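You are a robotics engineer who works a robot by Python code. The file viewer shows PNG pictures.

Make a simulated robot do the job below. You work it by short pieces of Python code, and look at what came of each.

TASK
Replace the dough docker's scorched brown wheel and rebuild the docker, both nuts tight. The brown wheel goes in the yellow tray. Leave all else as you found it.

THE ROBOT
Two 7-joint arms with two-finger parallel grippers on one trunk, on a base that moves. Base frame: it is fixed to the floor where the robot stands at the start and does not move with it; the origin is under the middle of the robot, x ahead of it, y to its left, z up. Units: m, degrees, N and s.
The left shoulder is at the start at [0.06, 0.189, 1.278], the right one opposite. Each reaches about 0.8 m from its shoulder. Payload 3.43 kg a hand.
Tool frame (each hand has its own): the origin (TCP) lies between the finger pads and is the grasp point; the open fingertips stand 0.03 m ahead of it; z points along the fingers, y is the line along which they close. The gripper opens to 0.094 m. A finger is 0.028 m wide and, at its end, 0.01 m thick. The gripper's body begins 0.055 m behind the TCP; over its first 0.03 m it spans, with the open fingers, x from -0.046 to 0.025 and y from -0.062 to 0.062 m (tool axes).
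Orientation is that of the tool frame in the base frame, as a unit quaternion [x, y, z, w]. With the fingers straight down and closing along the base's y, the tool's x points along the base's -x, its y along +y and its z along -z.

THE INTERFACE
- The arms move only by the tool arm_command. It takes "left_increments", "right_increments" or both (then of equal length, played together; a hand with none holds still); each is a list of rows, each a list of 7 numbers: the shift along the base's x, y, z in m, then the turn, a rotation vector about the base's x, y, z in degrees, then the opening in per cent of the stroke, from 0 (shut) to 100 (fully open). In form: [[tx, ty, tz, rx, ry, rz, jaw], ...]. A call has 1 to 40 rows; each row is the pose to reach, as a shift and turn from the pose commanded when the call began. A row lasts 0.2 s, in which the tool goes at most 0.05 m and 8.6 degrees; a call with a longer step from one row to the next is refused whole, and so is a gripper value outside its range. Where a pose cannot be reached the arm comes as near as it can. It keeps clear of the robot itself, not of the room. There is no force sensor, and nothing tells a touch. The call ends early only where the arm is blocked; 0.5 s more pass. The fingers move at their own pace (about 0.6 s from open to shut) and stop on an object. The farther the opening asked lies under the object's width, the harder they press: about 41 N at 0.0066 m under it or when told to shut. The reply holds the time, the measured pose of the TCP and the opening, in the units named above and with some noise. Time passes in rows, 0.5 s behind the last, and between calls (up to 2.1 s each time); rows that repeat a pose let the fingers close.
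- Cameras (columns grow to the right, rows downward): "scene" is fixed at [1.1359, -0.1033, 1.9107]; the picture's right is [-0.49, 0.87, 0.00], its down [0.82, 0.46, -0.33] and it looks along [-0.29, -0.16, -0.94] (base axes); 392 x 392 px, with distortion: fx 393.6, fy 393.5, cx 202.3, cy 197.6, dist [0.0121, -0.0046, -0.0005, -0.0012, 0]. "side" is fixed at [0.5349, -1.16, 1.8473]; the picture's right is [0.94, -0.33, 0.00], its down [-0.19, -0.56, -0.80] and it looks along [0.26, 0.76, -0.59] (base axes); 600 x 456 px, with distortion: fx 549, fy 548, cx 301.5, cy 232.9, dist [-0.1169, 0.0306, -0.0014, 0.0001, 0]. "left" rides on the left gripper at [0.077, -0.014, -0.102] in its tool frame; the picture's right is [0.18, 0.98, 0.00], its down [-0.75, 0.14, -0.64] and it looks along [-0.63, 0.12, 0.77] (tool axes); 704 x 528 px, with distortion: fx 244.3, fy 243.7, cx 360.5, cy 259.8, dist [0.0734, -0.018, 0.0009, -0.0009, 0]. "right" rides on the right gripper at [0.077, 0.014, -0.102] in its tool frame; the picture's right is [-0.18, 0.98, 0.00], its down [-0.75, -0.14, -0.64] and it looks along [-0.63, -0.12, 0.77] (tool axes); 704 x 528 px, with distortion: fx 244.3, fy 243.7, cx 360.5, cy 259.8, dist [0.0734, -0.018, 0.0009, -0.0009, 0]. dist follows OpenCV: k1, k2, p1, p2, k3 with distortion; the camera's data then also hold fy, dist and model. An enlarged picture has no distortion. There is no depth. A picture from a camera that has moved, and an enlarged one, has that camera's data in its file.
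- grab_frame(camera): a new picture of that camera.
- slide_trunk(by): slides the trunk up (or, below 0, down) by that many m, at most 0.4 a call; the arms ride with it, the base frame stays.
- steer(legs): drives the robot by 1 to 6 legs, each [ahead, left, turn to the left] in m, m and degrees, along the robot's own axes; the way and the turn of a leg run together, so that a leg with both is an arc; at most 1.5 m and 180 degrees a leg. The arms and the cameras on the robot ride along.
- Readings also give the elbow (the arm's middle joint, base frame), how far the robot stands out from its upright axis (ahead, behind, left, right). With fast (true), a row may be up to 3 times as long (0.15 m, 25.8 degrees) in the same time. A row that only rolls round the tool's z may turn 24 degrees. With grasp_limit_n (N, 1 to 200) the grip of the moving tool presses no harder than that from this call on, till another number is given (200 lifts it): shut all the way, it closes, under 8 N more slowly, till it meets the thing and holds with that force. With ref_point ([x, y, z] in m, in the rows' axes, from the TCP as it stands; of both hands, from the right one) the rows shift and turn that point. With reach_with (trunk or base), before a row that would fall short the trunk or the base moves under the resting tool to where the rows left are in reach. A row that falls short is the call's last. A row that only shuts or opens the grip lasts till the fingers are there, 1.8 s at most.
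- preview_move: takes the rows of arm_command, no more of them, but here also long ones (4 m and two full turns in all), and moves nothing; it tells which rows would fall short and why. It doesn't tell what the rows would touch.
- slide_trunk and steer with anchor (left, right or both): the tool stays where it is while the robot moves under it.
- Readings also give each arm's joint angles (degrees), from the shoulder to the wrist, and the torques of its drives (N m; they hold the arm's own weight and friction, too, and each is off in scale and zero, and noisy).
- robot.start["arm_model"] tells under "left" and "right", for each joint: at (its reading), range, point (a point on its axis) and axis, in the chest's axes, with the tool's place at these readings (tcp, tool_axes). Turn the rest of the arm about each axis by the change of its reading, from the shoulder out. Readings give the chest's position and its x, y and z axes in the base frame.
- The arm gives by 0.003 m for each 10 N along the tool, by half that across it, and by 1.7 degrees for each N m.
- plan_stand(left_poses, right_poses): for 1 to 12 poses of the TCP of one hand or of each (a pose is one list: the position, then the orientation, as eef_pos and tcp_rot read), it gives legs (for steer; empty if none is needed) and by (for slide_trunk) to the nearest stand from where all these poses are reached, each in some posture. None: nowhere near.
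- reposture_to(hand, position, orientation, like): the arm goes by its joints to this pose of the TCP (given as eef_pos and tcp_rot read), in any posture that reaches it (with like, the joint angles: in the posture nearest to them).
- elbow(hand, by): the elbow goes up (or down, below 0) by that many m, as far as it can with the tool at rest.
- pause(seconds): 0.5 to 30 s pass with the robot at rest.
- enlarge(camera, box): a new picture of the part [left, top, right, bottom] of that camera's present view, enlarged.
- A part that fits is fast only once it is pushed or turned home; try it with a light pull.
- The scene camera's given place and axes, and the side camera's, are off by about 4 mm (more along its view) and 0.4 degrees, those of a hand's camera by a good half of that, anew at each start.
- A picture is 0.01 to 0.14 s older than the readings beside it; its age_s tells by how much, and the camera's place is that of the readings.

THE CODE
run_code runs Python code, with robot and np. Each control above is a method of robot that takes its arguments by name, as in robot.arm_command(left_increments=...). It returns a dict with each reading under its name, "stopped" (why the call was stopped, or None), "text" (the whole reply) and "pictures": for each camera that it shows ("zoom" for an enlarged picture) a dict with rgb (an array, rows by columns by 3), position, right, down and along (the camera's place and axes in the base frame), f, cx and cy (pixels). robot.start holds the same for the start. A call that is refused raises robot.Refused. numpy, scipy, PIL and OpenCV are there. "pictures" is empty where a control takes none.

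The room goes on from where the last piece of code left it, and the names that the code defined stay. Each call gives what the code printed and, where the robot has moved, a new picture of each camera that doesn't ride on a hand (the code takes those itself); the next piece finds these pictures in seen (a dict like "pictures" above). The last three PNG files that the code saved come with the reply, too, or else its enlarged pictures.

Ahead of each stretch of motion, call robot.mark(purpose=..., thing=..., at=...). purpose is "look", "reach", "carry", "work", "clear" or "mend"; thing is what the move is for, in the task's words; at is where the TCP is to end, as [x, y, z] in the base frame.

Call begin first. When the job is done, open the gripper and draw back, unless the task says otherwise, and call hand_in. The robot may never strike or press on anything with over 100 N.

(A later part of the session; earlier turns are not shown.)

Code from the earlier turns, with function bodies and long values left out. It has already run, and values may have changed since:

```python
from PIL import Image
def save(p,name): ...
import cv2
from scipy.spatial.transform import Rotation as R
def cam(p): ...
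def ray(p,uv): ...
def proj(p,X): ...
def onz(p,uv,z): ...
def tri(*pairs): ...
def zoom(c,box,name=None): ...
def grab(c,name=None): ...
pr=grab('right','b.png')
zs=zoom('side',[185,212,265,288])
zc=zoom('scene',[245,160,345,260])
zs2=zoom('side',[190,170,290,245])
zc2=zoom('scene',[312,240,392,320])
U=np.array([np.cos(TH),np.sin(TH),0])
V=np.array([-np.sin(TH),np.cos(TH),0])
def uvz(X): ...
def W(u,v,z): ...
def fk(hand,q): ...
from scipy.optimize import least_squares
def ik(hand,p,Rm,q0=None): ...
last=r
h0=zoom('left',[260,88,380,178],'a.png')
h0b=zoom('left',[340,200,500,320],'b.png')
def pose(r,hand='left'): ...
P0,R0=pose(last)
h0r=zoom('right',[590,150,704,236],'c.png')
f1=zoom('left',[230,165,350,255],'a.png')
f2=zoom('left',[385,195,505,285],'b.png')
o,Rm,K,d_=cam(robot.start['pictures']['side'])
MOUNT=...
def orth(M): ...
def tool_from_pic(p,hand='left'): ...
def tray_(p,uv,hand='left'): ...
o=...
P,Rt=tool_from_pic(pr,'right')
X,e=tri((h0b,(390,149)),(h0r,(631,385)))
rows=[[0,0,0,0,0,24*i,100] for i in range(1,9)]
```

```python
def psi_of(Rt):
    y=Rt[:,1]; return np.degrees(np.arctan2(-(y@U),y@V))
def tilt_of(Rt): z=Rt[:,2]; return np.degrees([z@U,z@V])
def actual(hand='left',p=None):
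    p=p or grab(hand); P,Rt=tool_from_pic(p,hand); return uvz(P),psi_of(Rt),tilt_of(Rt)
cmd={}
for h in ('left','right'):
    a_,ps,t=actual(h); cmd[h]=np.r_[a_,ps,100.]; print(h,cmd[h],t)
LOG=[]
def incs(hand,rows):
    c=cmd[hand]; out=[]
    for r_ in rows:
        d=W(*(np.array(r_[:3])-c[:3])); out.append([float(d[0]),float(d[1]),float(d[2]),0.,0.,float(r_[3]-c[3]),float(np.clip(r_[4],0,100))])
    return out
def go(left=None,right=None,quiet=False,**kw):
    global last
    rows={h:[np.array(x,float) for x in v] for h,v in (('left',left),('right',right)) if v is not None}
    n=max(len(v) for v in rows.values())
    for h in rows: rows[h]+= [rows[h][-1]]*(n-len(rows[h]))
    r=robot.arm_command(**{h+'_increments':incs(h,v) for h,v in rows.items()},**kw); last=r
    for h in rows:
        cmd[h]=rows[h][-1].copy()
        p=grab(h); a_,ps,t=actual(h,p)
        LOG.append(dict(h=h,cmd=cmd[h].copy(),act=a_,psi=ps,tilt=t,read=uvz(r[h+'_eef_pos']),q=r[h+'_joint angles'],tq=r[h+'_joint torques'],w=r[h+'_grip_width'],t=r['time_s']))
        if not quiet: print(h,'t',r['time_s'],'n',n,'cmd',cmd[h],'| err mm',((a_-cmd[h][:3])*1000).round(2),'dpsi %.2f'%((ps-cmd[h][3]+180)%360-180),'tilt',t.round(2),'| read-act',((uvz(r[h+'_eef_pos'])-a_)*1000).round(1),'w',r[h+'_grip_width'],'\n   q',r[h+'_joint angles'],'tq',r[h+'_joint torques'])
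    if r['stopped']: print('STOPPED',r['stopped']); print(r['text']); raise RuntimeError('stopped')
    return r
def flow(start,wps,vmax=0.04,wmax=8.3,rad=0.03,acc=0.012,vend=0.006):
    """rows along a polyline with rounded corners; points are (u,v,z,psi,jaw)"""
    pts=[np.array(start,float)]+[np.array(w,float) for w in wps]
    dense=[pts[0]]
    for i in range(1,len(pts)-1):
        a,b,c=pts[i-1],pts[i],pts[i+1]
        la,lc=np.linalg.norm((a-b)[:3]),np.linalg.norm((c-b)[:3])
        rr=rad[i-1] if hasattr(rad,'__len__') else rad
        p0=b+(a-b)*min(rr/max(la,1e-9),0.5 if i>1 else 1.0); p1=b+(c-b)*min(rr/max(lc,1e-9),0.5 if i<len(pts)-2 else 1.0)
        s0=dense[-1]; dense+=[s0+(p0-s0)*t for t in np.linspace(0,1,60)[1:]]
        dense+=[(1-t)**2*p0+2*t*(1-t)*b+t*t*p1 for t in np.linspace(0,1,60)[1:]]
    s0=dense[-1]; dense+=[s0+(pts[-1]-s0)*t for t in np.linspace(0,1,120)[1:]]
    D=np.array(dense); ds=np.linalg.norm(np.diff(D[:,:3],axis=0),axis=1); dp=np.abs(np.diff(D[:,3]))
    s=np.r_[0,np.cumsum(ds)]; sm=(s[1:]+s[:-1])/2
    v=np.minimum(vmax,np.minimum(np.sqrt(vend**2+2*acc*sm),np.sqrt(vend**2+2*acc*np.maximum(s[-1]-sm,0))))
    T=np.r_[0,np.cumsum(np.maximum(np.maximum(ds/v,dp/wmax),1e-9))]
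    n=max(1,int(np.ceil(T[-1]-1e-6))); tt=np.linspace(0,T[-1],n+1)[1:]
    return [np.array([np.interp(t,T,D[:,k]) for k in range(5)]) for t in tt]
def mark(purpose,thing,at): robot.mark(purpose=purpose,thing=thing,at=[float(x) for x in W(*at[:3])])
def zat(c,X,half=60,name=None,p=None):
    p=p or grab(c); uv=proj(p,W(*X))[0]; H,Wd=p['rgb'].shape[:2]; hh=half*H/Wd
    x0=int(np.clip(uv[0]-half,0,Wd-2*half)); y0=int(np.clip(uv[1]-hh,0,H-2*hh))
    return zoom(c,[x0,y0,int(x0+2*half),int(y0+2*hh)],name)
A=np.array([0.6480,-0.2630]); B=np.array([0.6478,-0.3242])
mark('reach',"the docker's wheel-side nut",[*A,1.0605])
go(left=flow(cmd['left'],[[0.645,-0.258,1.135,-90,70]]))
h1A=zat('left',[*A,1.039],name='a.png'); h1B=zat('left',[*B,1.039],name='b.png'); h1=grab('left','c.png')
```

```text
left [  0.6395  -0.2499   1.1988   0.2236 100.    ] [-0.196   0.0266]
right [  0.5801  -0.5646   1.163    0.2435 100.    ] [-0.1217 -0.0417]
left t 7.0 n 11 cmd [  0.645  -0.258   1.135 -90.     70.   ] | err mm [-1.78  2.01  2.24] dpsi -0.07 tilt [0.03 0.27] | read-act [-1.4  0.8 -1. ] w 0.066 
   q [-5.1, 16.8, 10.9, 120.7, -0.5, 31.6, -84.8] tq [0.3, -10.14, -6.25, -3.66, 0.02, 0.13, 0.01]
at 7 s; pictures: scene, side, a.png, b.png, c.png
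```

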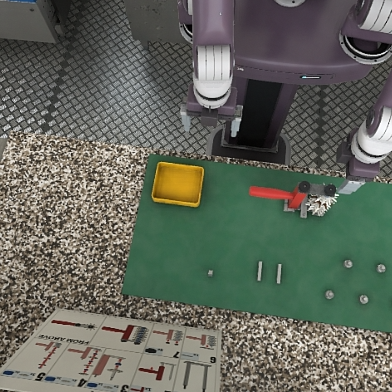

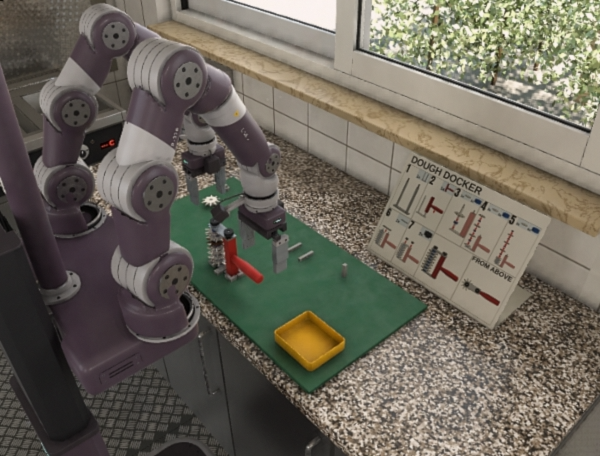

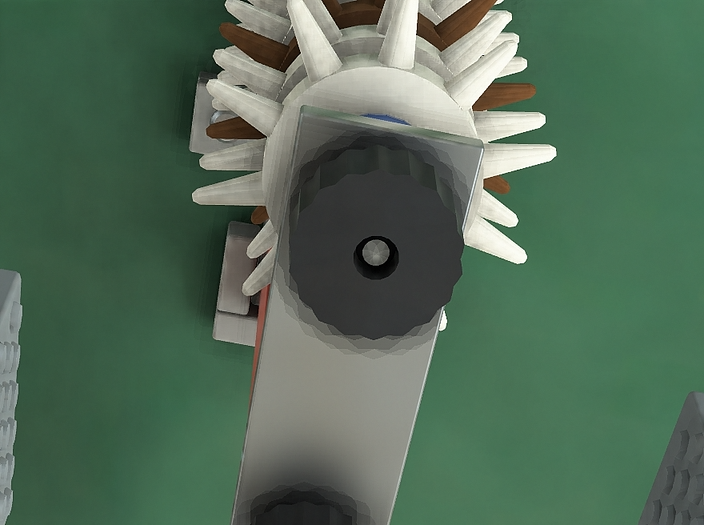

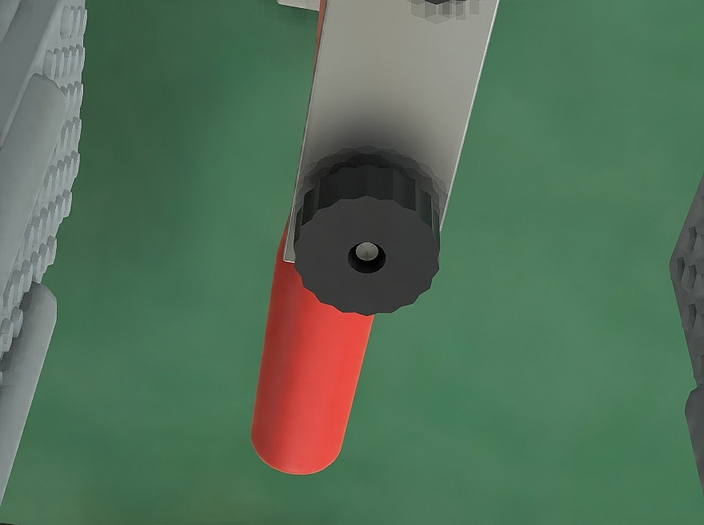

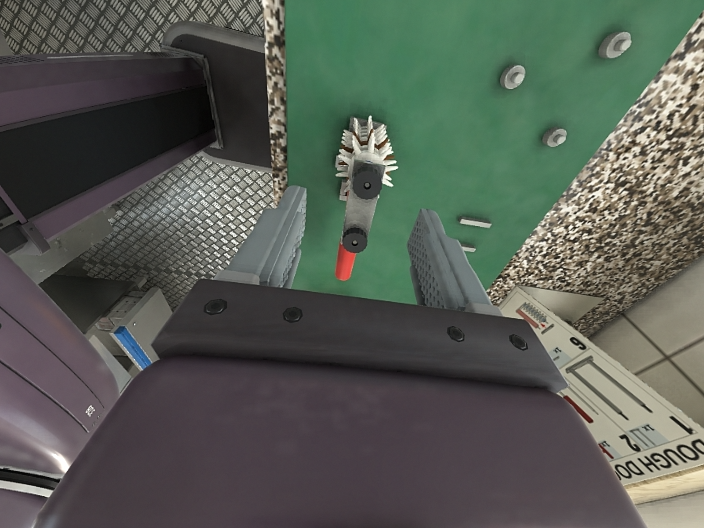

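```python
for n,a_,b_ in [('A hole',(h0,(498,410)),(h1A,(376.5,258))),('A stud',(h0,(498,406)),(h1A,(375.5,252))),('B hole',(h0,(141,337)),(h1B,(367,257))),('B stud',(h0,(142,333)),(h1B,(367,251))),('plate corner',(h0,(589,320)),(h1A,(302,113))),('plate corner',(h0,(561,471)),(h1A,(484,148))),('plate corner',(h0,(80,215)),(h1B,(284,260)))]:
    X,e=tri(a_,b_); print(n,uvz(X),np.round(e,4))
print([uvz(onz(h1A,q,1.013)) for q in [(193,196),(555,153),(207,84),(526,258)]])
print([actual('left')[0] for i in range(3)])
h1p=zoom('left',[490,20,650,160],'a.png'); h1b=zoom('left',[420,180,540,270],'b.png')
for q in [(513,79),(555,138),(623,45)]: print(uvz(onz(h1,q,0.9155)))
Pf,Rf,_=fk('left',last['left_joint angles']); Cx=np.array(last['chest axes']).T
print(uvz(Cx@Pf+last['chest position']),last['chest position'],last['chest axes'],last['robot x, y, heading'])
```

```text
A hole [ 0.6507 -0.2641  1.0318] [0.0007 0.0007]
A stud [ 0.6507 -0.2642  1.0296] [0.0006 0.0006]
B hole [ 0.6502 -0.327   1.0321] [0.0008 0.0008]
B stud [ 0.6502 -0.3274  1.0298] [0.0008 0.0008]
plate corner [ 0.6367 -0.2502  1.0164] [0.0007 0.0007]
plate corner [ 0.665  -0.2503  1.0162] [0.0008 0.0008]
plate corner [ 0.6362 -0.3406  1.0181] [0.0008 0.0008]
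[array([ 0.6226, -0.2675,  1.013 ]), array([ 0.6773, -0.2505,  1.013 ]), array([ 0.6226, -0.2501,  1.013 ]), array([ 0.6774, -0.2678,  1.013 ])]
[array([ 0.6432, -0.256 ,  1.1372]), array([ 0.6432, -0.256 ,  1.1372]), array([ 0.6432, -0.256 ,  1.1372])]
[ 0.7899 -0.1747  0.9155]
[ 0.8707 -0.2175  0.9155]
[ 0.8774 -0.1342  0.9155]
[ 0.6405 -0.2554  1.1377] [0.3998, -0.2893, 1.278] [[0.9252, 0.3795, -0.001], [-0.3795, 0.9252, 0.0], [0.0009, 0.0004, 1.0]] [0.398, -0.2918, 22.1]
at 7 s; pictures: a.png, b.png
```

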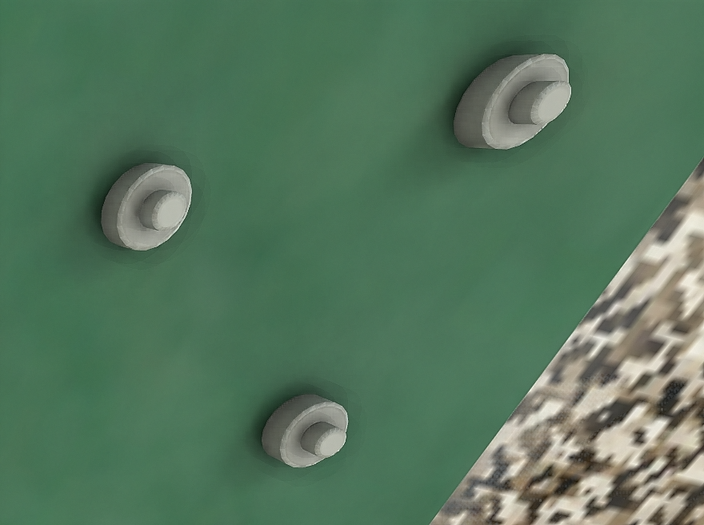

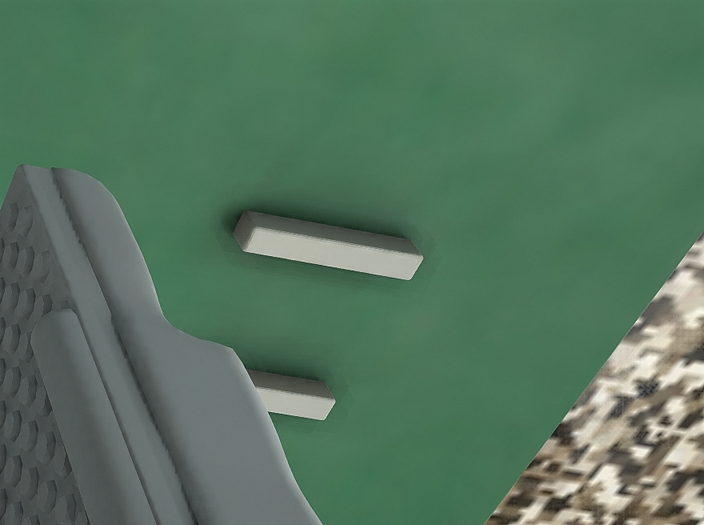

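```python
go(left=flow(cmd['left'],[[0.6505,-0.2650,1.086,-168,46]]))
h2A=zat('left',[*A,1.036],name='a.png'); h2B=zat('left',[*B,1.036],name='b.png'); h2=grab('left','c.png')
```

```text
left t 9.4 n 10 cmd [   0.6505   -0.265     1.086  -168.       46.    ] | err mm [-2.2   2.01  0.85] dpsi 0.11 tilt [-0.18  0.35] | read-act [1.2 0.5 0.7] w 0.0433 
   q [-6.3, 23.0, 15.5, 117.7, -0.6, 24.0, -161.3] tq [0.77, -11.71, -6.54, -3.28, 0.1, 0.0, 0.02]
at 9 s; pictures: scene, side, a.png, b.png, c.png
```

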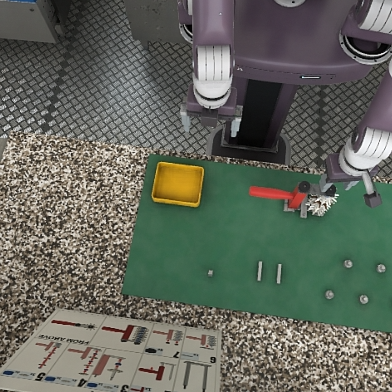

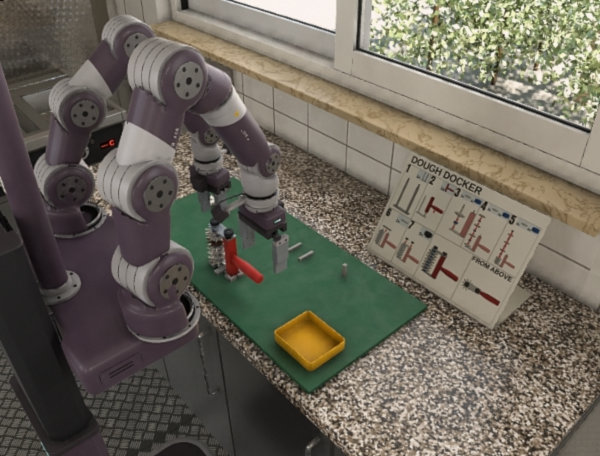

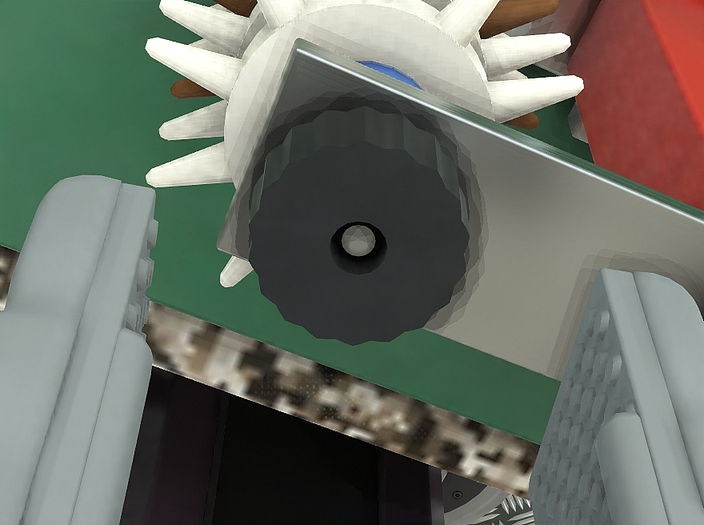

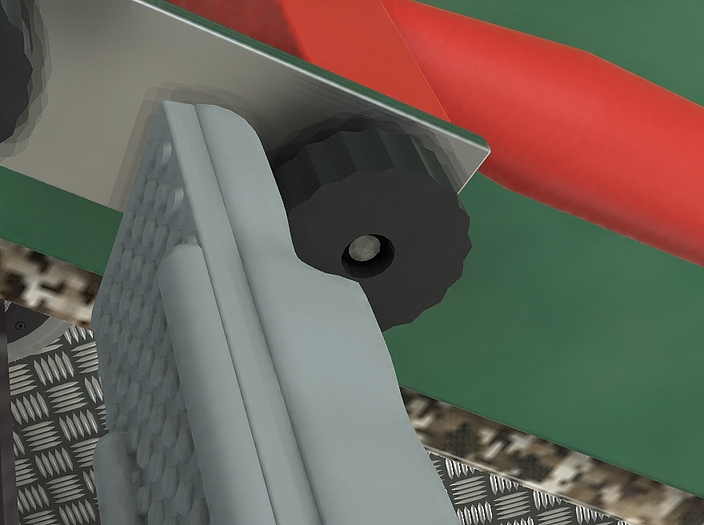

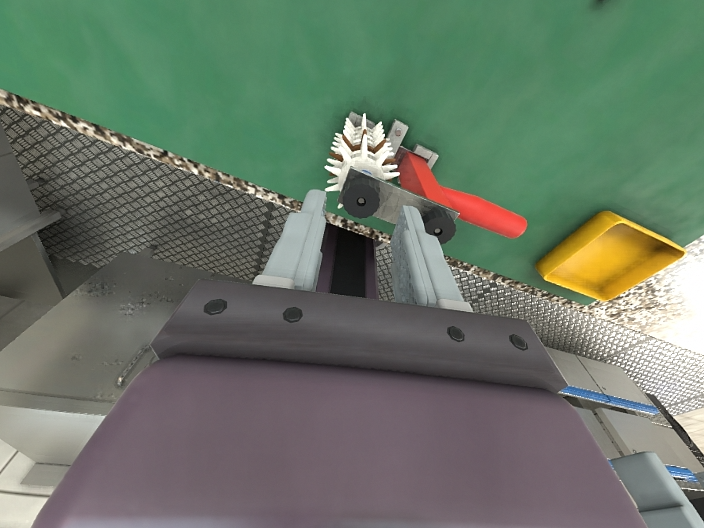

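```python
h2t=zoom('left',[530,195,700,322],'a.png'); h2d=zoom('left',[320,100,450,198],'b.png')
OBS=[]  # (camera, view id, picture, point name, pixel)
def ob(c,vid,p,**kw):
    for k,q in kw.items(): OBS.append((c,vid,p,k,np.array(q,float)))
ob('left',0,h0,Ah=(498,410),As=(498,406),Bh=(141,337),Bs=(142,333),cAn=(588,320),cAf=(561,470),cBn=(81,216),cBf=(82,377))
ob('left',0,h0b,p1=(201,116),p2=(390,149),p3=(63,251),p4=(237,277))
ob('left',1,h1A,Ah=(376.5,258),As=(375.5,252),cAn=(302,113),cAf=(484,148))
ob('left',1,h1B,Bh=(367,257),Bs=(367,251),cBn=(284,260))
ob('left',1,h1p,p1=(170,211),p3=(330,442),p4=(550,104))
ob('left',2,h2A,Ah=(358.5,248),As=(358.5,240),cAf=(298,46),cAn=(218,247))
ob('left',2,h2B,Bh=(368,256),Bs=(364,247),cBf=(490,150))
ob('right',10,h0r,Bh=(279,209),Bs=(270,205),cBn=(146,102),cBf=(79,265),p1=(260,435),p2=(631,385))
ob('side',20,zs,Ah=(239,48),Bh=(323,113))
ob('side',20,zs2,p1=(318,318),p2=(219,245),p3=(509,293),p4=(406,221))
ob('scene',30,zc,Ah=(336,113),Bh=(235,101))
ob('scene',30,zc2,p1=(182,113),p2=(347,135),p3=(92,265),p4=(259,289))
FING=[(f1,(294,108),(0.014,-0.047,0.03)),(f1,(299,355),(-0.014,-0.047,0.03)),(f2,(345,102),(0.014,0.047,0.03)),(f2,(252,308),(-0.014,0.047,0.03))]
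CAMS=['left','right','side','scene']; CORR={c:np.zeros(6) for c in CAMS}
def corr(p,c,x=None,dv=None):
    x=CORR[c] if x is None else x
    o,Rm,K,d=cam(p); q=dict(p); q['position']=o+Rm.T@x[:3]+(0 if dv is None else dv); M=R.from_rotvec(x[3:]).as_matrix().T@Rm
    q['right'],q['down'],q['along']=M; return q
def fproj(p,X):
    o,Rm,K,d=cam(p); x=Rm@(X-o)
    if np.any(d): return proj(p,X)[0]
    return np.array([K[0,0]*x[0]/x[2]+K[0,2],K[1,1]*x[1]/x[2]+K[1,2]])
def bundle(sv=0.0003,sf=0.0004,verbose=True):
    global PT
    names=sorted({o[3] for o in OBS}); vids=sorted({o[1] for o in OBS if o[0] in('left','right')})
    X0=np.array([tri(*[(o[2],o[4]) for o in OBS if o[3]==n])[0] for n in names])
    def un(x): return x[:24].reshape(4,6)*1e-3,x[24:24+3*len(vids)].reshape(-1,3)*1e-3,X0+x[24+3*len(vids):].reshape(-1,3)*1e-3
    def f(x):
        cs,dv,X=un(x); res=[]; cache={}
        for c,vid,p,n,q in OBS:
            if id(p) not in cache: cache[id(p)]=corr(p,c,cs[CAMS.index(c)],dv[vids.index(vid)] if vid in vids else None)
            res+=list((fproj(cache[id(p)],X[names.index(n)])-q)/1.2)
        for p,q,t in FING:
            P,Rt=tool_from_pic(p); res+=list((fproj(corr(p,'left',cs[0]),P+Rt@np.array(t))-q)/(sf*p['f']/0.15))
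        for i,c in enumerate(CAMS):
            s=0.55 if i<2 else 1
            res+=list(cs[i,:3]/(np.array([0.003,0.003,0.005])*s))+list(cs[i,3:]/(0.005*s))
        return np.r_[res,dv.ravel()/sv]
    s=least_squares(f,np.zeros(24+3*len(vids)+3*len(names)),loss='soft_l1',f_scale=2.)
    cs,dv,X=un(s.x); cov=np.linalg.inv(s.jac.T@s.jac); sd=np.sqrt(np.diag(cov))[24+3*len(vids):].reshape(-1,3)
    for i,c in enumerate(CAMS): CORR[c]=cs[i]
    PT={n:uvz(X[i]) for i,n in enumerate(names)}
    if verbose:
        print('cost',s.cost,'rms px',np.sqrt(np.mean(s.fun[:2*len(OBS)]**2))*1.2)
        for c in CAMS: print(c,(CORR[c][:3]*1000).round(2),np.degrees(CORR[c][3:]).round(2))
        print('view shifts',dict(zip(vids,[tuple(map(float,(uvz(d)*1000).round(2))) for d in dv])))
        for i,n in enumerate(names): print(n,PT[n],sd[i].round(2))
        print('finger res',s.fun[2*len(OBS):2*len(OBS)+2*len(FING)].round(1))
        bad=[(OBS[i][1],OBS[i][3],(s.fun[2*i:2*i+2]*1.2).round(1)) for i in range(len(OBS)) if np.linalg.norm(s.fun[2*i:2*i+2])>2.5]; print('bad',bad)
bundle()
```

```text
cost 31.24210095175789 rms px 0.6058535212285342
left [-0.24 -0.34  1.85] [-0.12 -0.01 -0.07]
right [-0.68  0.89  5.52] [-0.16 -0.05  0.14]
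side [-1.42 -0.59  1.57] [-0.12  0.06  0.12]
scene [-2.52  0.43 -4.  ] [-0.28 -0.11 -0.5 ]
view shifts {0: (0.17, 0.66, -0.04), 1: (-0.77, 0.04, -0.54), 2: (0.71, -0.52, 0.66), 10: (0.05, -0.03, -0.02)}
Ah [ 0.6498 -0.2633  1.0362] [0.33 0.3  0.81]
As [ 0.6498 -0.2633  1.034 ] [0.33 0.3  0.82]
Bh [ 0.6494 -0.3248  1.0359] [0.38 0.4  0.79]
Bs [ 0.6494 -0.3248  1.0341] [0.38 0.4  0.8 ]
cAf [ 0.6635 -0.2499  1.0213] [0.34 0.29 0.87]
cAn [ 0.6362 -0.2498  1.0214] [0.32 0.29 0.85]
cBf [ 0.6629 -0.3384  1.0218] [0.4  0.41 0.82]
cBn [ 0.636  -0.3385  1.0212] [0.38 0.44 0.83]
p1 [ 0.795  -0.1745  0.9117] [0.62 0.63 1.42]
p2 [ 0.7951 -0.0899  0.9123] [0.65 1.06 1.6 ]
p3 [ 0.8788 -0.2195  0.912 ] [0.89 0.7  1.47]
p4 [ 0.8794 -0.1354  0.9121] [0.88 0.94 1.59]
finger res [-0.1 -0.1  0.   0.5 -0.7 -1.  -1.6  1. ]
bad []
at 9 s; pictures: a.png, b.png
```

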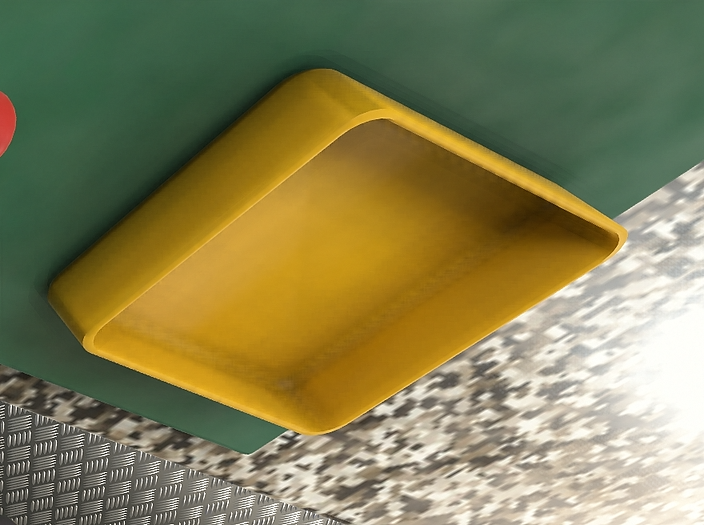

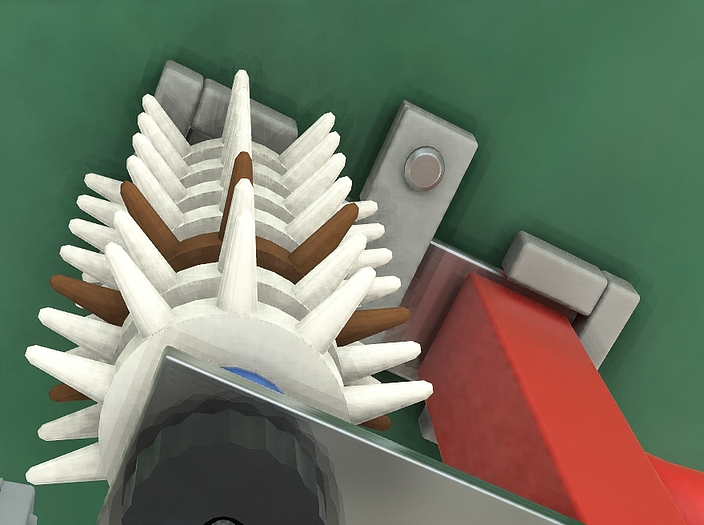

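```python
for i in range(4):
    r=robot.pause(seconds=0.5); p=grab('left'); a_,ps,t=actual('left',p)
    Pf,Rf,_=fk('left',r['left_joint angles']); Cx=np.array(r['chest axes']).T
    print(r['time_s'],'read',uvz(r['left_eef_pos']),'cam',a_,round(ps,2),t.round(2),'fk',uvz(Cx@Pf+r['chest position']),r['chest position'],r['left_tcp_rot'],r['left_joint angles'],r['left_joint torques'],r['left_grip_width'])
h2A2=zat('left',[*A,1.036],name='a.png')
print(h2A2['cx'],h2A2['cy'],h2A['cx'],h2A['cy'])
g=lambda p:cv2.cvtColor(np.asarray(p['rgb']).astype(np.uint8),cv2.COLOR_RGB2GRAY).astype(np.float32)
print(cv2.phaseCorrelate(g(h2A),g(h2A2)))
```

```text
9.9 read [ 0.6492 -0.2624  1.0878] cam [ 0.6477 -0.2626  1.0874] -167.69 [-0.12  0.31] fk [ 0.6469 -0.2631  1.0892] [0.4, -0.2892, 1.278] [0.955, 0.295, -0.001, -0.002] [-6.3, 22.9, 15.5, 117.7, -0.5, 24.0, -161.2] [0.67, -11.07, -6.38, -3.42, 0.03, 0.04, 0.03] 0.0433
10.4 read [ 0.6492 -0.2624  1.0878] cam [ 0.6476 -0.2625  1.0874] -167.66 [-0.12  0.31] fk [ 0.6468 -0.263   1.0893] [0.3999, -0.2892, 1.278] [0.955, 0.296, -0.001, -0.002] [-6.3, 22.9, 15.5, 117.7, -0.5, 24.0, -161.2] [0.5, -11.28, -6.4, -3.39, 0.01, 0.02, 0.0] 0.0433
10.9 read [ 0.6492 -0.2624  1.0878] cam [ 0.6477 -0.2626  1.0874] -167.65 [-0.12  0.31] fk [ 0.6469 -0.2631  1.0892] [0.4, -0.2892, 1.278] [0.955, 0.296, -0.001, -0.002] [-6.3, 22.9, 15.5, 117.7, -0.5, 24.0, -161.2] [0.65, -11.15, -6.42, -3.18, 0.02, 0.01, -0.02] 0.0433
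11.4 read [ 0.6492 -0.2624  1.0878] cam [ 0.6477 -0.2626  1.0874] -167.65 [-0.12  0.31] fk [ 0.6469 -0.2631  1.0892] [0.4, -0.2892, 1.278] [0.955, 0.296, -0.001, -0.002] [-6.3, 22.9, 15.5, 117.7, -0.5, 24.0, -161.2] [0.69, -11.16, -6.38, -3.35, 0.06, 0.02, -0.01] 0.0433
348.7 594.3 354.6 588.3
((-5.102782271597505, 3.835426620414694), 0.5815616591182756)
at 11 s; pictures: scene, side, a.png
```

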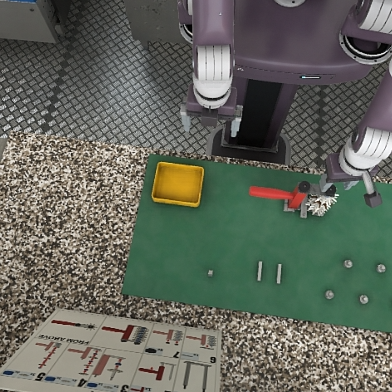

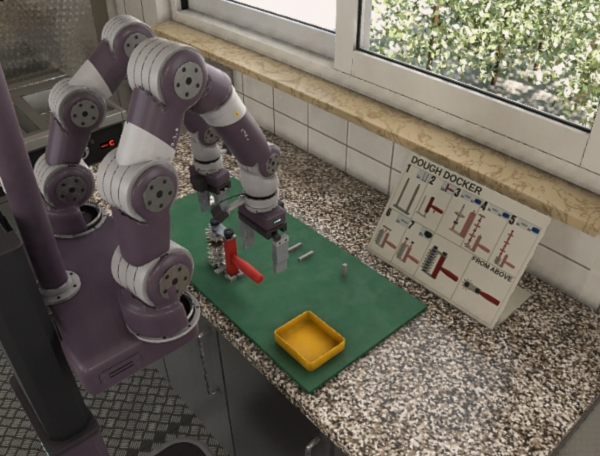

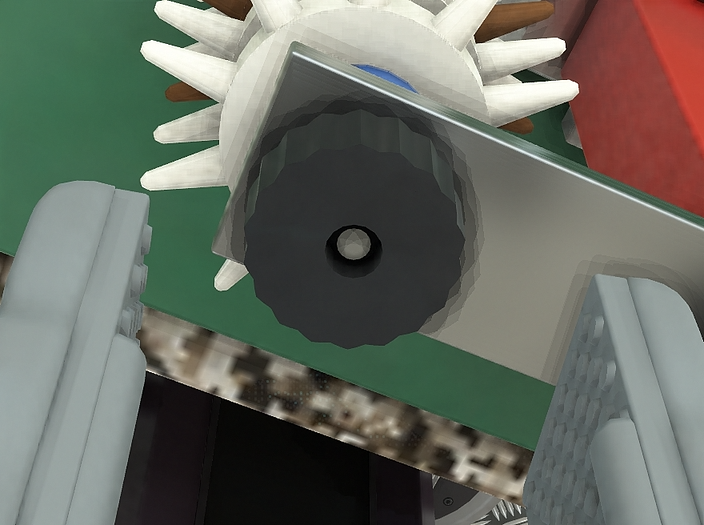

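```python
def tool_ray(p,uv,hand='left'):
    P,Rt=tool_from_pic(p,hand); o,v=ray(corr(p,hand),uv); return Rt.T@(o-P),Rt.T@v
def in_tool(p,uv,zt,hand='left'):
    o,v=tool_ray(p,uv,hand); return o+v*(zt-o[2])/v[2]
def pnp(obs,hand='left',pts=None):
    """TCP position (u,v,z) and psi from known points; tilt from the readings"""
    pts=pts or PT
    P,Rt=tool_from_pic(obs[0][0],hand)
    rays=[(tool_ray(p,q,hand),W(*pts[n])) for p,n,q in obs]
    def f(x):
        Rn=R.from_rotvec(x[3:]*1e-3).as_matrix()@Rt; Pn=P+x[:3]*1e-3; res=[]
        for (o,v),X in rays:
            d=Rn.T@(X-Pn)-o; res+=list((d/np.linalg.norm(d)-v)*1460/1.2)
        return np.r_[res,x[:3]/1.0,x[3:]/2.0]
    s=least_squares(f,np.zeros(6)); Rn=R.from_rotvec(s.x[3:]*1e-3).as_matrix()@Rt
    return uvz(P+s.x[:3]*1e-3),psi_of(Rn),tilt_of(Rn),float(np.sqrt(np.mean(s.fun[:-6]**2))*1.2)
h2B2=zat('left',[*B,1.036],name='b.png')
print(pnp([(h2A2,'Ah',(354,251.5)),(h2A2,'As',(353.5,243.5)),(h2A2,'cAf',(293,49)),(h2A2,'cAn',(212.5,251))]))
print(pnp([(o[2],o[3],o[4]) for o in OBS if o[1]==2]))
print(pnp([(o[2],o[3],o[4]) for o in OBS if o[1]==1]))
print(in_tool(h2A2,(354,251.5),1.0877-1.0362))
for q in [(148,194),(597,274),(523,498)]: print('tip',in_tool(h2A2,q,0.03))
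print('nut dia',np.linalg.norm(in_tool(h2A2,(245,232),0.0515)-in_tool(h2A2,(464,262),0.0515)))
print('cmd',cmd['left'])
```

```text
(array([ 0.6486, -0.2634,  1.0873]), np.float64(-167.67259857077585), array([-0.0946,  0.2954]), 0.28483056702206694)
(array([ 0.6491, -0.2634,  1.0878]), np.float64(-167.88577309501434), array([-0.1711,  0.3146]), 0.26845807153475615)
(array([ 0.6425, -0.2562,  1.1364]), np.float64(-90.05572054841471), array([0.0245, 0.3273]), 0.3233659421714999)
[0.0012 0.0005 0.0515]
tip [ 0.014  -0.0221  0.03  ]
tip [0.0138 0.0227 0.03  ]
tip [-0.0143  0.0226  0.03  ]
nut dia 0.02538935162663281
cmd [   0.6505   -0.265     1.086  -168.       46.    ]
at 11 s; pictures: b.png
```

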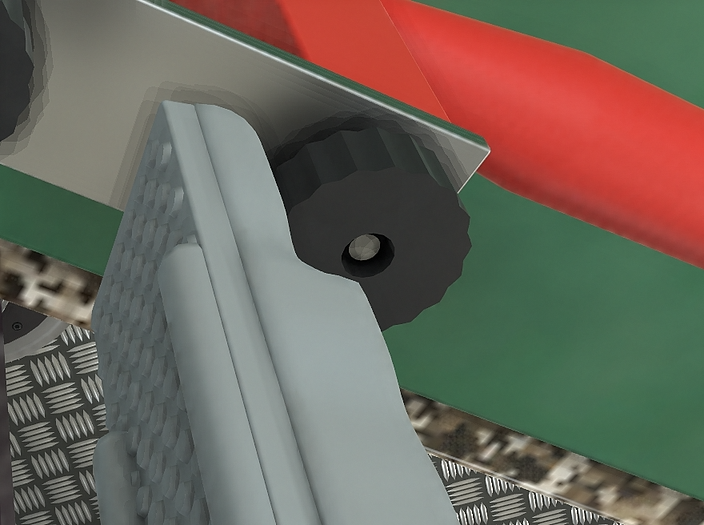

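```python
FING=[(f1,(294,108),(1,-1,0.094)),(f1,(299,355),(-1,-1,0.094)),(f2,(345,102),(1,1,0.094)),(f2,(252,308),(-1,1,0.094)),
      (h2A2,(149,194),(1,-1,0.0433)),(h2A2,(597,274),(1,1,0.0433)),(h2B2,(164,100),(1,1,0.0433)),(h2B2,(92,324),(-1,1,0.0433))]
def bundle(sv=0.0007,sf=0.0002,verbose=True):
    global PT,FD
    names=sorted({o[3] for o in OBS}); vids=sorted({o[1] for o in OBS if o[0] in('left','right')})
    X0=np.array([tri(*[(o[2],o[4]) for o in OBS if o[3]==n])[0] for n in names]); nv=6*len(vids)
    def un(x): return x[:24].reshape(4,6)*1e-3,x[24:24+nv].reshape(-1,6)*1e-3,X0+x[24+nv:-3].reshape(-1,3)*1e-3,x[-3:]*1e-3
    def f(x):
        cs,dv,X,fd=un(x); res=[]; cache={}
        for c,vid,p,n,q in OBS:
            if id(p) not in cache:
                e=dv[vids.index(vid)] if vid in vids else np.zeros(6)
                cache[id(p)]=corr(p,c,cs[CAMS.index(c)]+np.r_[0,0,0,e[3:]],e[:3])
            res+=list((fproj(cache[id(p)],X[names.index(n)])-q)/1.0)
        for p,q,(sx,sy,w) in FING:
            t=np.array([sx*(0.014+fd[0]),sy*(w/2+fd[1]),0.03+fd[2]])
            P,Rt=tool_from_pic(p); res+=list((fproj(corr(p,'left',cs[0]),P+Rt@t)-q)/(sf*p['f']/0.15))
        for i,c in enumerate(CAMS):
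            s=0.55 if i<2 else 1
            res+=list(cs[i,:3]/(np.array([0.003,0.003,0.005])*s))+list(cs[i,3:]/(0.005*s))
        return np.r_[res,dv[:,:3].ravel()/sv,dv[:,3:].ravel()/0.001,fd/[0.0003,0.002,0.0004]]
    s=least_squares(f,np.zeros(27+nv+3*len(names)),loss='soft_l1',f_scale=2.)
    cs,dv,X,FD=un(s.x); cov=np.linalg.inv(s.jac.T@s.jac); sda=np.sqrt(np.diag(cov)); sd=sda[24+nv:-3].reshape(-1,3)
    for i,c in enumerate(CAMS): CORR[c]=cs[i]
    PT={n:uvz(X[i]) for i,n in enumerate(names)}
    if verbose:
        print('cost',s.cost,'rms px',np.sqrt(np.mean(s.fun[:2*len(OBS)]**2)),'finger',FD*1000,'sd left',sda[:6].round(2))
        for c in CAMS: print(c,(CORR[c][:3]*1000).round(2),np.degrees(CORR[c][3:]).round(2))
        print('view shifts',dict(zip(vids,[tuple(map(float,(uvz(d[:3])*1000).round(2))) for d in dv])))
        for i,n in enumerate(names): print(n,PT[n],sd[i].round(2))
        print('finger res',s.fun[2*len(OBS):2*len(OBS)+2*len(FING)].round(1))
        bad=[(OBS[i][1],OBS[i][3],(s.fun[2*i:2*i+2]).round(1)) for i in range(len(OBS)) if np.linalg.norm(s.fun[2*i:2*i+2])>2.5]; print('bad',bad)
bundle()
est=pnp([(h2A2,'Ah',(354,251.5)),(h2A2,'As',(353.5,243.5)),(h2A2,'cAf',(293,49)),(h2A2,'cAn',(212.5,251)),(h2B2,'Bh',(368,256)),(h2B2,'Bs',(364,247)),(h2B2,'cBf',(490,150))]); print(est)
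print(in_tool(h2A2,(354,251.5),est[0][2]-PT['Ah'][2]))
print('nut dia',np.linalg.norm(in_tool(h2A2,(245,232),est[0][2]-PT['Ah'][2])-in_tool(h2A2,(464,262),est[0][2]-PT['Ah'][2])))
```

```text
cost 27.02564013441258 rms px 0.4848462303179845 finger [0.0107 0.913  0.0277] sd left [0.26 0.35 0.75 1.44 1.57 1.3 ]
left [-0.47  0.11 -0.01] [-0.06 -0.01 -0.11]
right [-0.91  1.12  4.52] [-0.14 -0.01  0.1 ]
side [-1.62 -1.01  1.29] [-0.12  0.05  0.16]
scene [-3.1   0.1  -6.53] [-0.28 -0.09 -0.55]
view shifts {0: (0.45, 1.55, -0.02), 1: (-0.58, -0.38, -0.95), 2: (0.01, -0.46, 0.86), 10: (0.27, -0.21, -0.05)}
Ah [ 0.6494 -0.2629  1.037 ] [0.45 0.55 1.02]
As [ 0.6494 -0.2629  1.0348] [0.45 0.55 1.03]
Bh [ 0.6491 -0.3247  1.0366] [0.47 0.6  1.01]
Bs [ 0.6491 -0.3247  1.0348] [0.47 0.6  1.02]
cAf [ 0.6632 -0.2494  1.022 ] [0.45 0.55 1.07]
cAn [ 0.6357 -0.2493  1.0222] [0.45 0.55 1.06]
cBf [ 0.6627 -0.3384  1.0226] [0.49 0.61 1.04]
cBn [ 0.6357 -0.3383  1.0219] [0.48 0.63 1.04]
p1 [ 0.7948 -0.1737  0.912 ] [0.7  0.82 1.57]
p2 [ 0.795  -0.089   0.9127] [0.73 1.17 1.73]
p3 [ 0.8788 -0.2188  0.9122] [0.97 0.85 1.6 ]
p4 [ 0.8794 -0.1345  0.9123] [0.94 1.08 1.7 ]
finger res [-0.2  0.2 -0.2 -0.1  1.2 -0.8 -0.3  1.9  0.1  0.7 -0.6 -0.2 -0.1  0.1 -0.2 -2.3]
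bad []
(array([ 0.648 , -0.2634,  1.0877]), np.float64(-167.64943248969698), array([-0.1096,  0.2819]), 0.3846015074052153)
[0.0017 0.0001 0.0508]
nut dia 0.025538306690972245
at 11 s; pictures: none, as the robot has not moved
```

```python
OFF=np.array([0.0025,-0.0016,-0.0017])   # command minus true
A=PT['Ah'][:2].copy(); B=PT['Bh'][:2].copy()
def C_(u,v,z,psi,jaw): return np.r_[np.array([u,v,z])+OFF,psi,jaw]
t=C_(*A,1.0565,-170,40)
rows=flow(cmd['left'],[t],vmax=0.015); t0=t.copy(); t0[4]=0
go(left=rows+[t0])
g1=zat('left',[*A,1.03],name='a.png'); s1=zoom('side',[185,190,265,250],'b.png')
```

```text
left t 13.1 n 4 cmd [   0.6519   -0.2645    1.0548 -170.        0.    ] | err mm [-3.9   1.08  0.77] dpsi 0.37 tilt [0.02 0.22] | read-act [ 1.6  0.  -0.1] w 0.024 
   q [-6.1, 27.2, 18.0, 116.1, -0.4, 18.6, -163.4] tq [0.53, -12.26, -6.58, -2.64, 0.03, -0.02, -0.01]
at 13 s; pictures: scene, side, a.png, b.png
```

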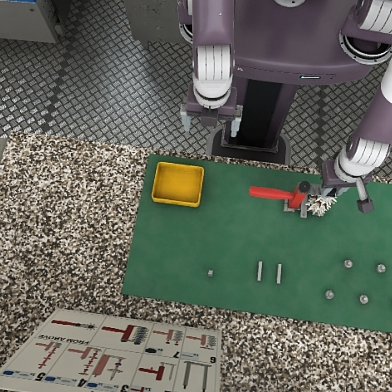

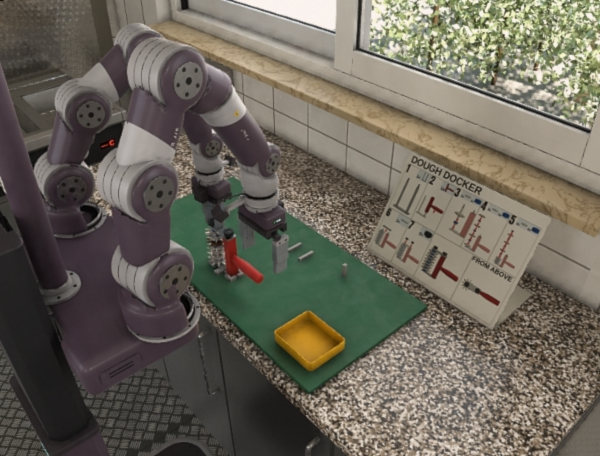

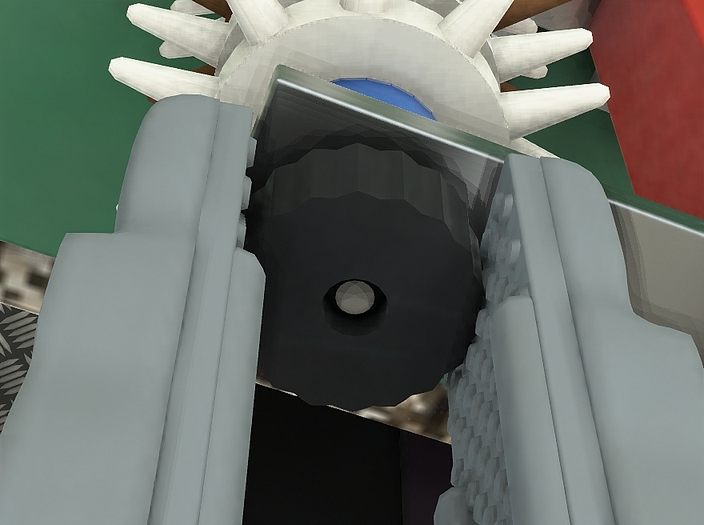

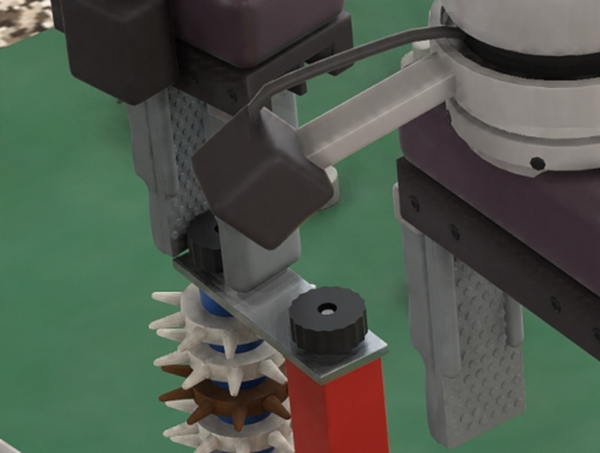

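```python
est=pnp([(g1,'Ah',(355,307)),(g1,'As',(355,297)),(g1,'cAf',(277,78))]); print(est)
print(in_tool(g1,(355,307),est[0][2]-PT['Ah'][2]))
for z in (0.018,0.019,0.020): print(z,in_tool(g1,(355,307),z))
print('tips',in_tool(g1,(251,108),0.03),in_tool(g1,(506,153),0.03))
g1B=zat('left',[*B,1.03],name='a.png')
```

```text
(array([ 0.6495, -0.2631,  1.056 ]), np.float64(-169.67836079870585), array([0.0552, 0.1869]), 0.8523646808395872)
[ 0.0001 -0.0002  0.019 ]
0.018 [ 0.0008 -0.0003  0.018 ]
0.019 [ 0.0001 -0.0002  0.019 ]
0.02 [-0.0005 -0.      0.02  ]
tips [ 0.014  -0.0132  0.03  ] [0.014  0.0127 0.03  ]
at 13 s; pictures: a.png
```

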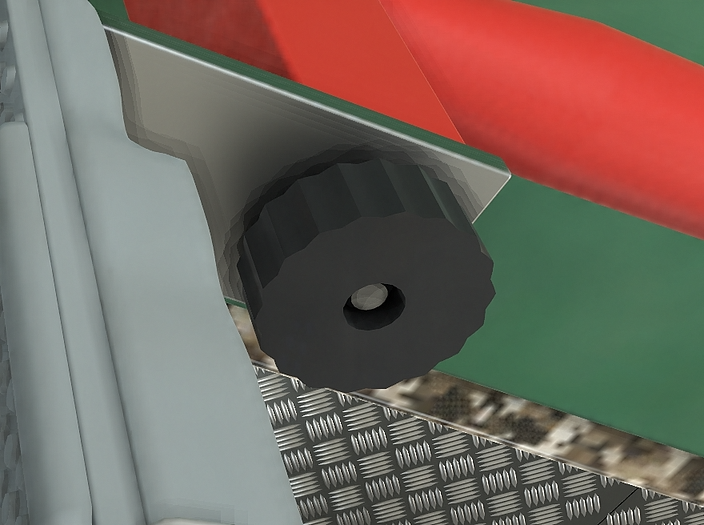

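```python
ob('left',3,g1,Ah=(355,307),As=(355,297),cAf=(277,78)); ob('left',3,g1B,Bh=(374,306),Bs=(369,296),cBf=(511,175))
def roll(dpsi,dz=0.,jaw=None,step=23.5,start=None,ease=True):
    c=(cmd['left'] if start is None else np.array(start)).copy(); a=abs(dpsi)
    if ease and a>60: n=int(np.ceil((a-24)/step)); st=np.r_[12,np.full(n,(a-24)/n),12]
    else: n=int(np.ceil(a/step)); st=np.full(n,a/n)
    fr=np.cumsum(st)/a; rows=[]
    for f_ in fr:
        r_=c.copy(); r_[3]+=dpsi*f_; r_[2]+=dz*f_
        if jaw is not None: r_[4]=jaw
        rows.append(r_)
    return rows
mark('work',"the docker's wheel-side nut",[*A,1.0565])
go(left=roll(30,step=8))
g2=zat('left',[*A,1.03],name='a.png'); s1=zoom('side',[185,205,285,290],'b.png')
```

```text
left t 14.3 n 4 cmd [   0.6519   -0.2645    1.0548 -140.        0.    ] | err mm [-2.43  1.09  0.24] dpsi 0.04 tilt [-0.34  0.16] | read-act [0.5 0.1 0.7] w 0.024 
   q [-6.1, 27.2, 18.3, 115.5, -0.5, 19.3, -133.7] tq [0.58, -11.74, -6.77, -3.35, 0.13, -0.05, 0.04]
at 14 s; pictures: scene, side, a.png, b.png
```

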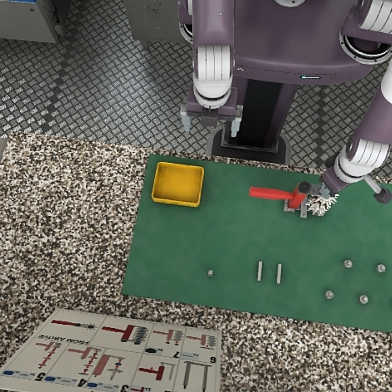

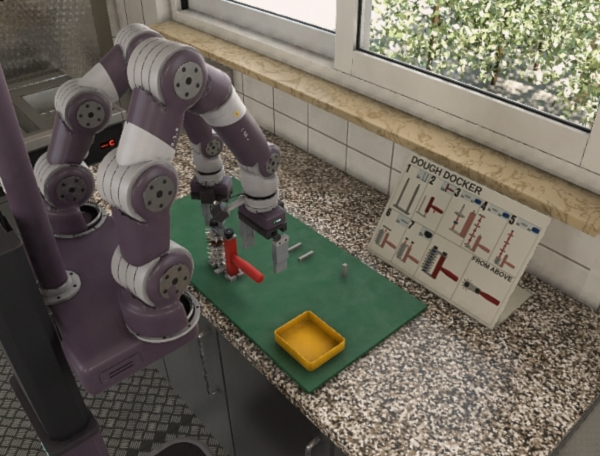

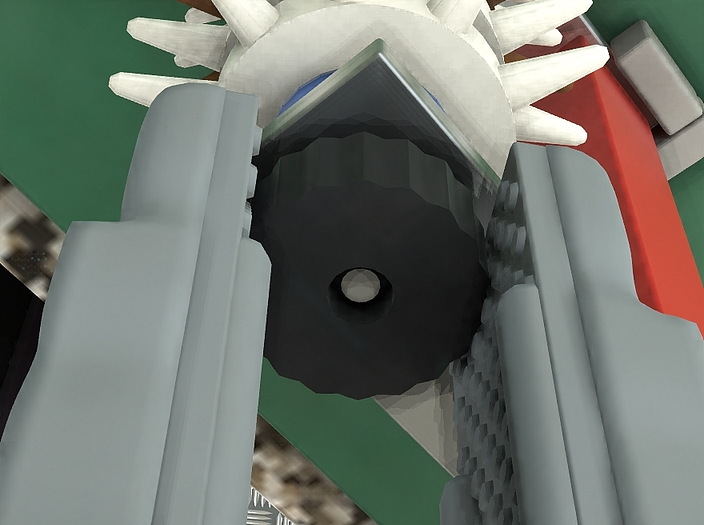

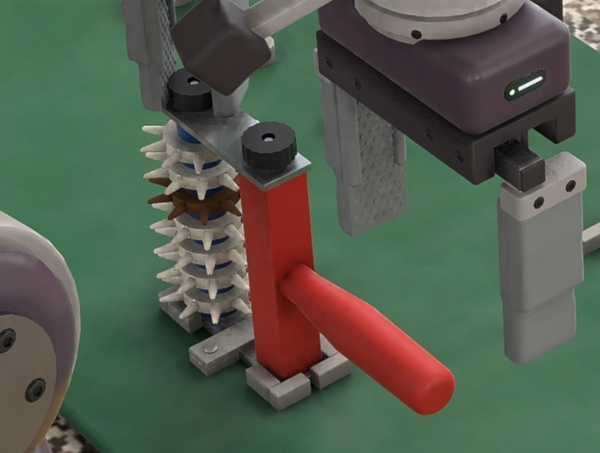

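```python
try:
    go(left=roll(300,dz=0.0015))
except robot.Refused as e:
    print('refused',e); go(left=roll(300))
g3=zat('left',[*A,1.03],name='a.png'); s1=zoom('side',[195,205,255,250],'b.png'); g3B=zat('left',[*B,1.03],name='c.png')
```

```text
left t 17.4 n 14 cmd [  0.6519  -0.2645   1.0563 160.       0.    ] | err mm [-2.5   1.72 -0.04] dpsi 0.21 tilt [ 0.03 -0.01] | read-act [-0.2  0.1 -0.1] w 0.024 
   q [-6.0, 26.8, 18.7, 115.8, 0.1, 18.6, 165.8] tq [1.01, -13.56, -7.12, -3.15, -0.05, -0.03, 0.01]
at 17 s; pictures: scene, side, a.png, b.png, c.png
```

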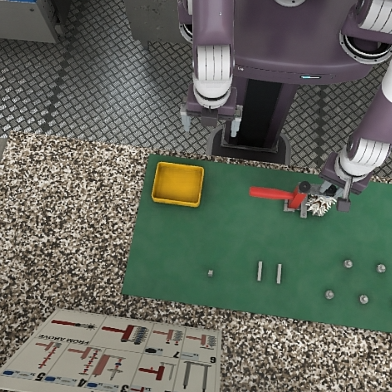

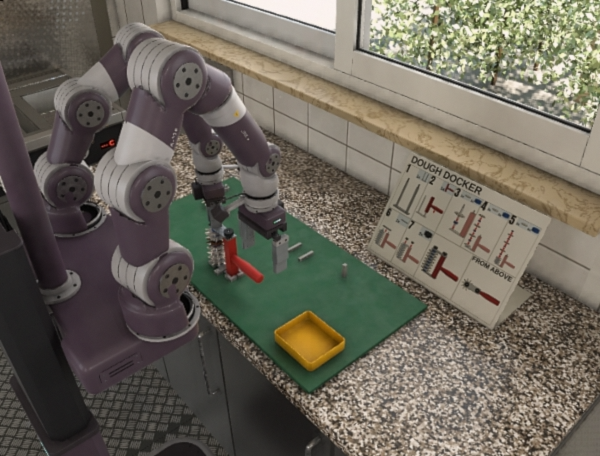

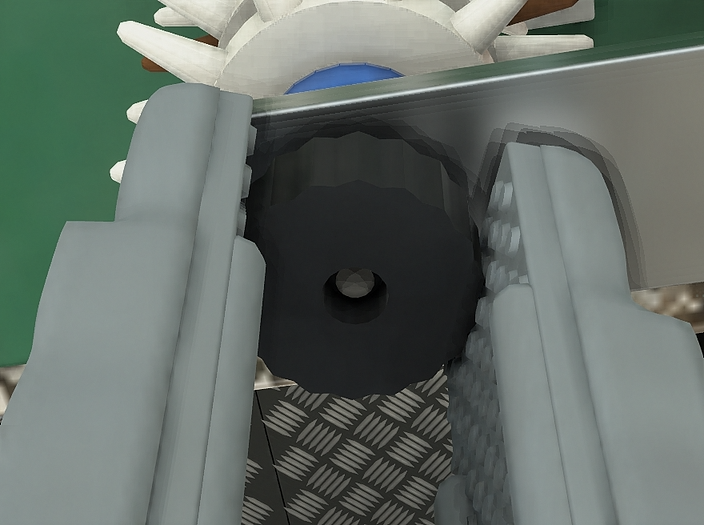

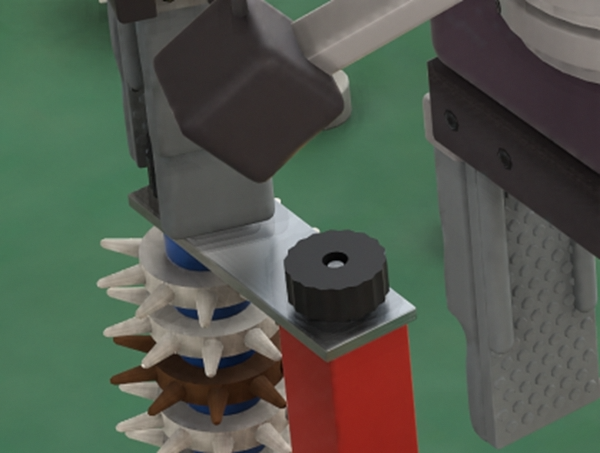

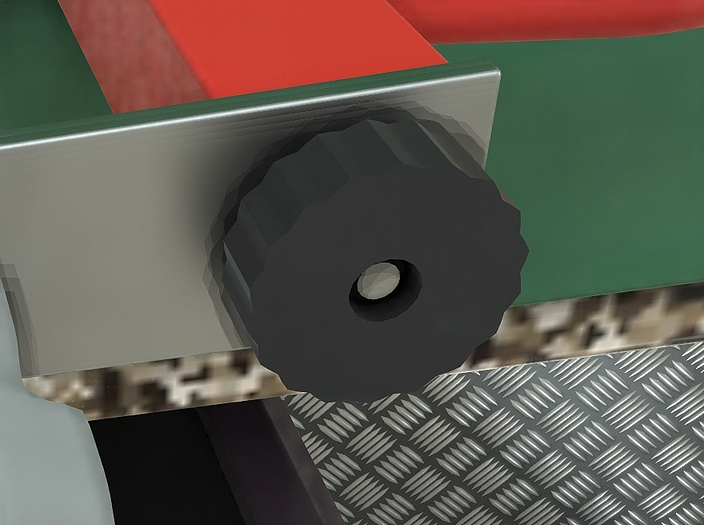

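```python
def crop(p,c,h=60,s=4,gam=0.5):
    im=np.asarray(p['rgb']).astype(np.uint8); x,y=int(c[0]),int(c[1])
    M=np.array([[s,0,-(x-h)*s],[0,s,-(y-h)*s]],float)
    o=cv2.warpAffine(im,M,(2*h*s,2*h*s),flags=cv2.INTER_CUBIC)
    return (255*(o/255.)**gam).astype(np.uint8)
Image.fromarray(np.hstack([crop(g1,(355,307),50),crop(g2,(361,295),50),crop(g3,(355,295),50)])).save('a.png')
print([(p['cx'],p['cy']) for p in (g1,g2,g3)])
est=pnp([(g3B,'Bh',(385.5,290)),(g3B,'Bs',(378.5,281)),(g3B,'cBf',(500,70)),(g3,'As',(355,281))]); print(est)
print(tool_ray(g1,(355,307)),tool_ray(g3,(355,295)))
```

```text
[(354.6, 488.2), (360.3, 476.5), (354.6, 476.5)]
(array([ 0.6489, -0.263 ,  1.0563]), np.float64(160.05571119091266), array([ 0.0126, -0.0916]), 0.7222305487284538)
(array([ 0.0768, -0.0145, -0.1021]), array([-0.5324,  0.0992,  0.8406])) (array([ 0.0768, -0.0145, -0.1021]), array([-0.5322,  0.0992,  0.8408]))
at 17 s; pictures: a.png
```

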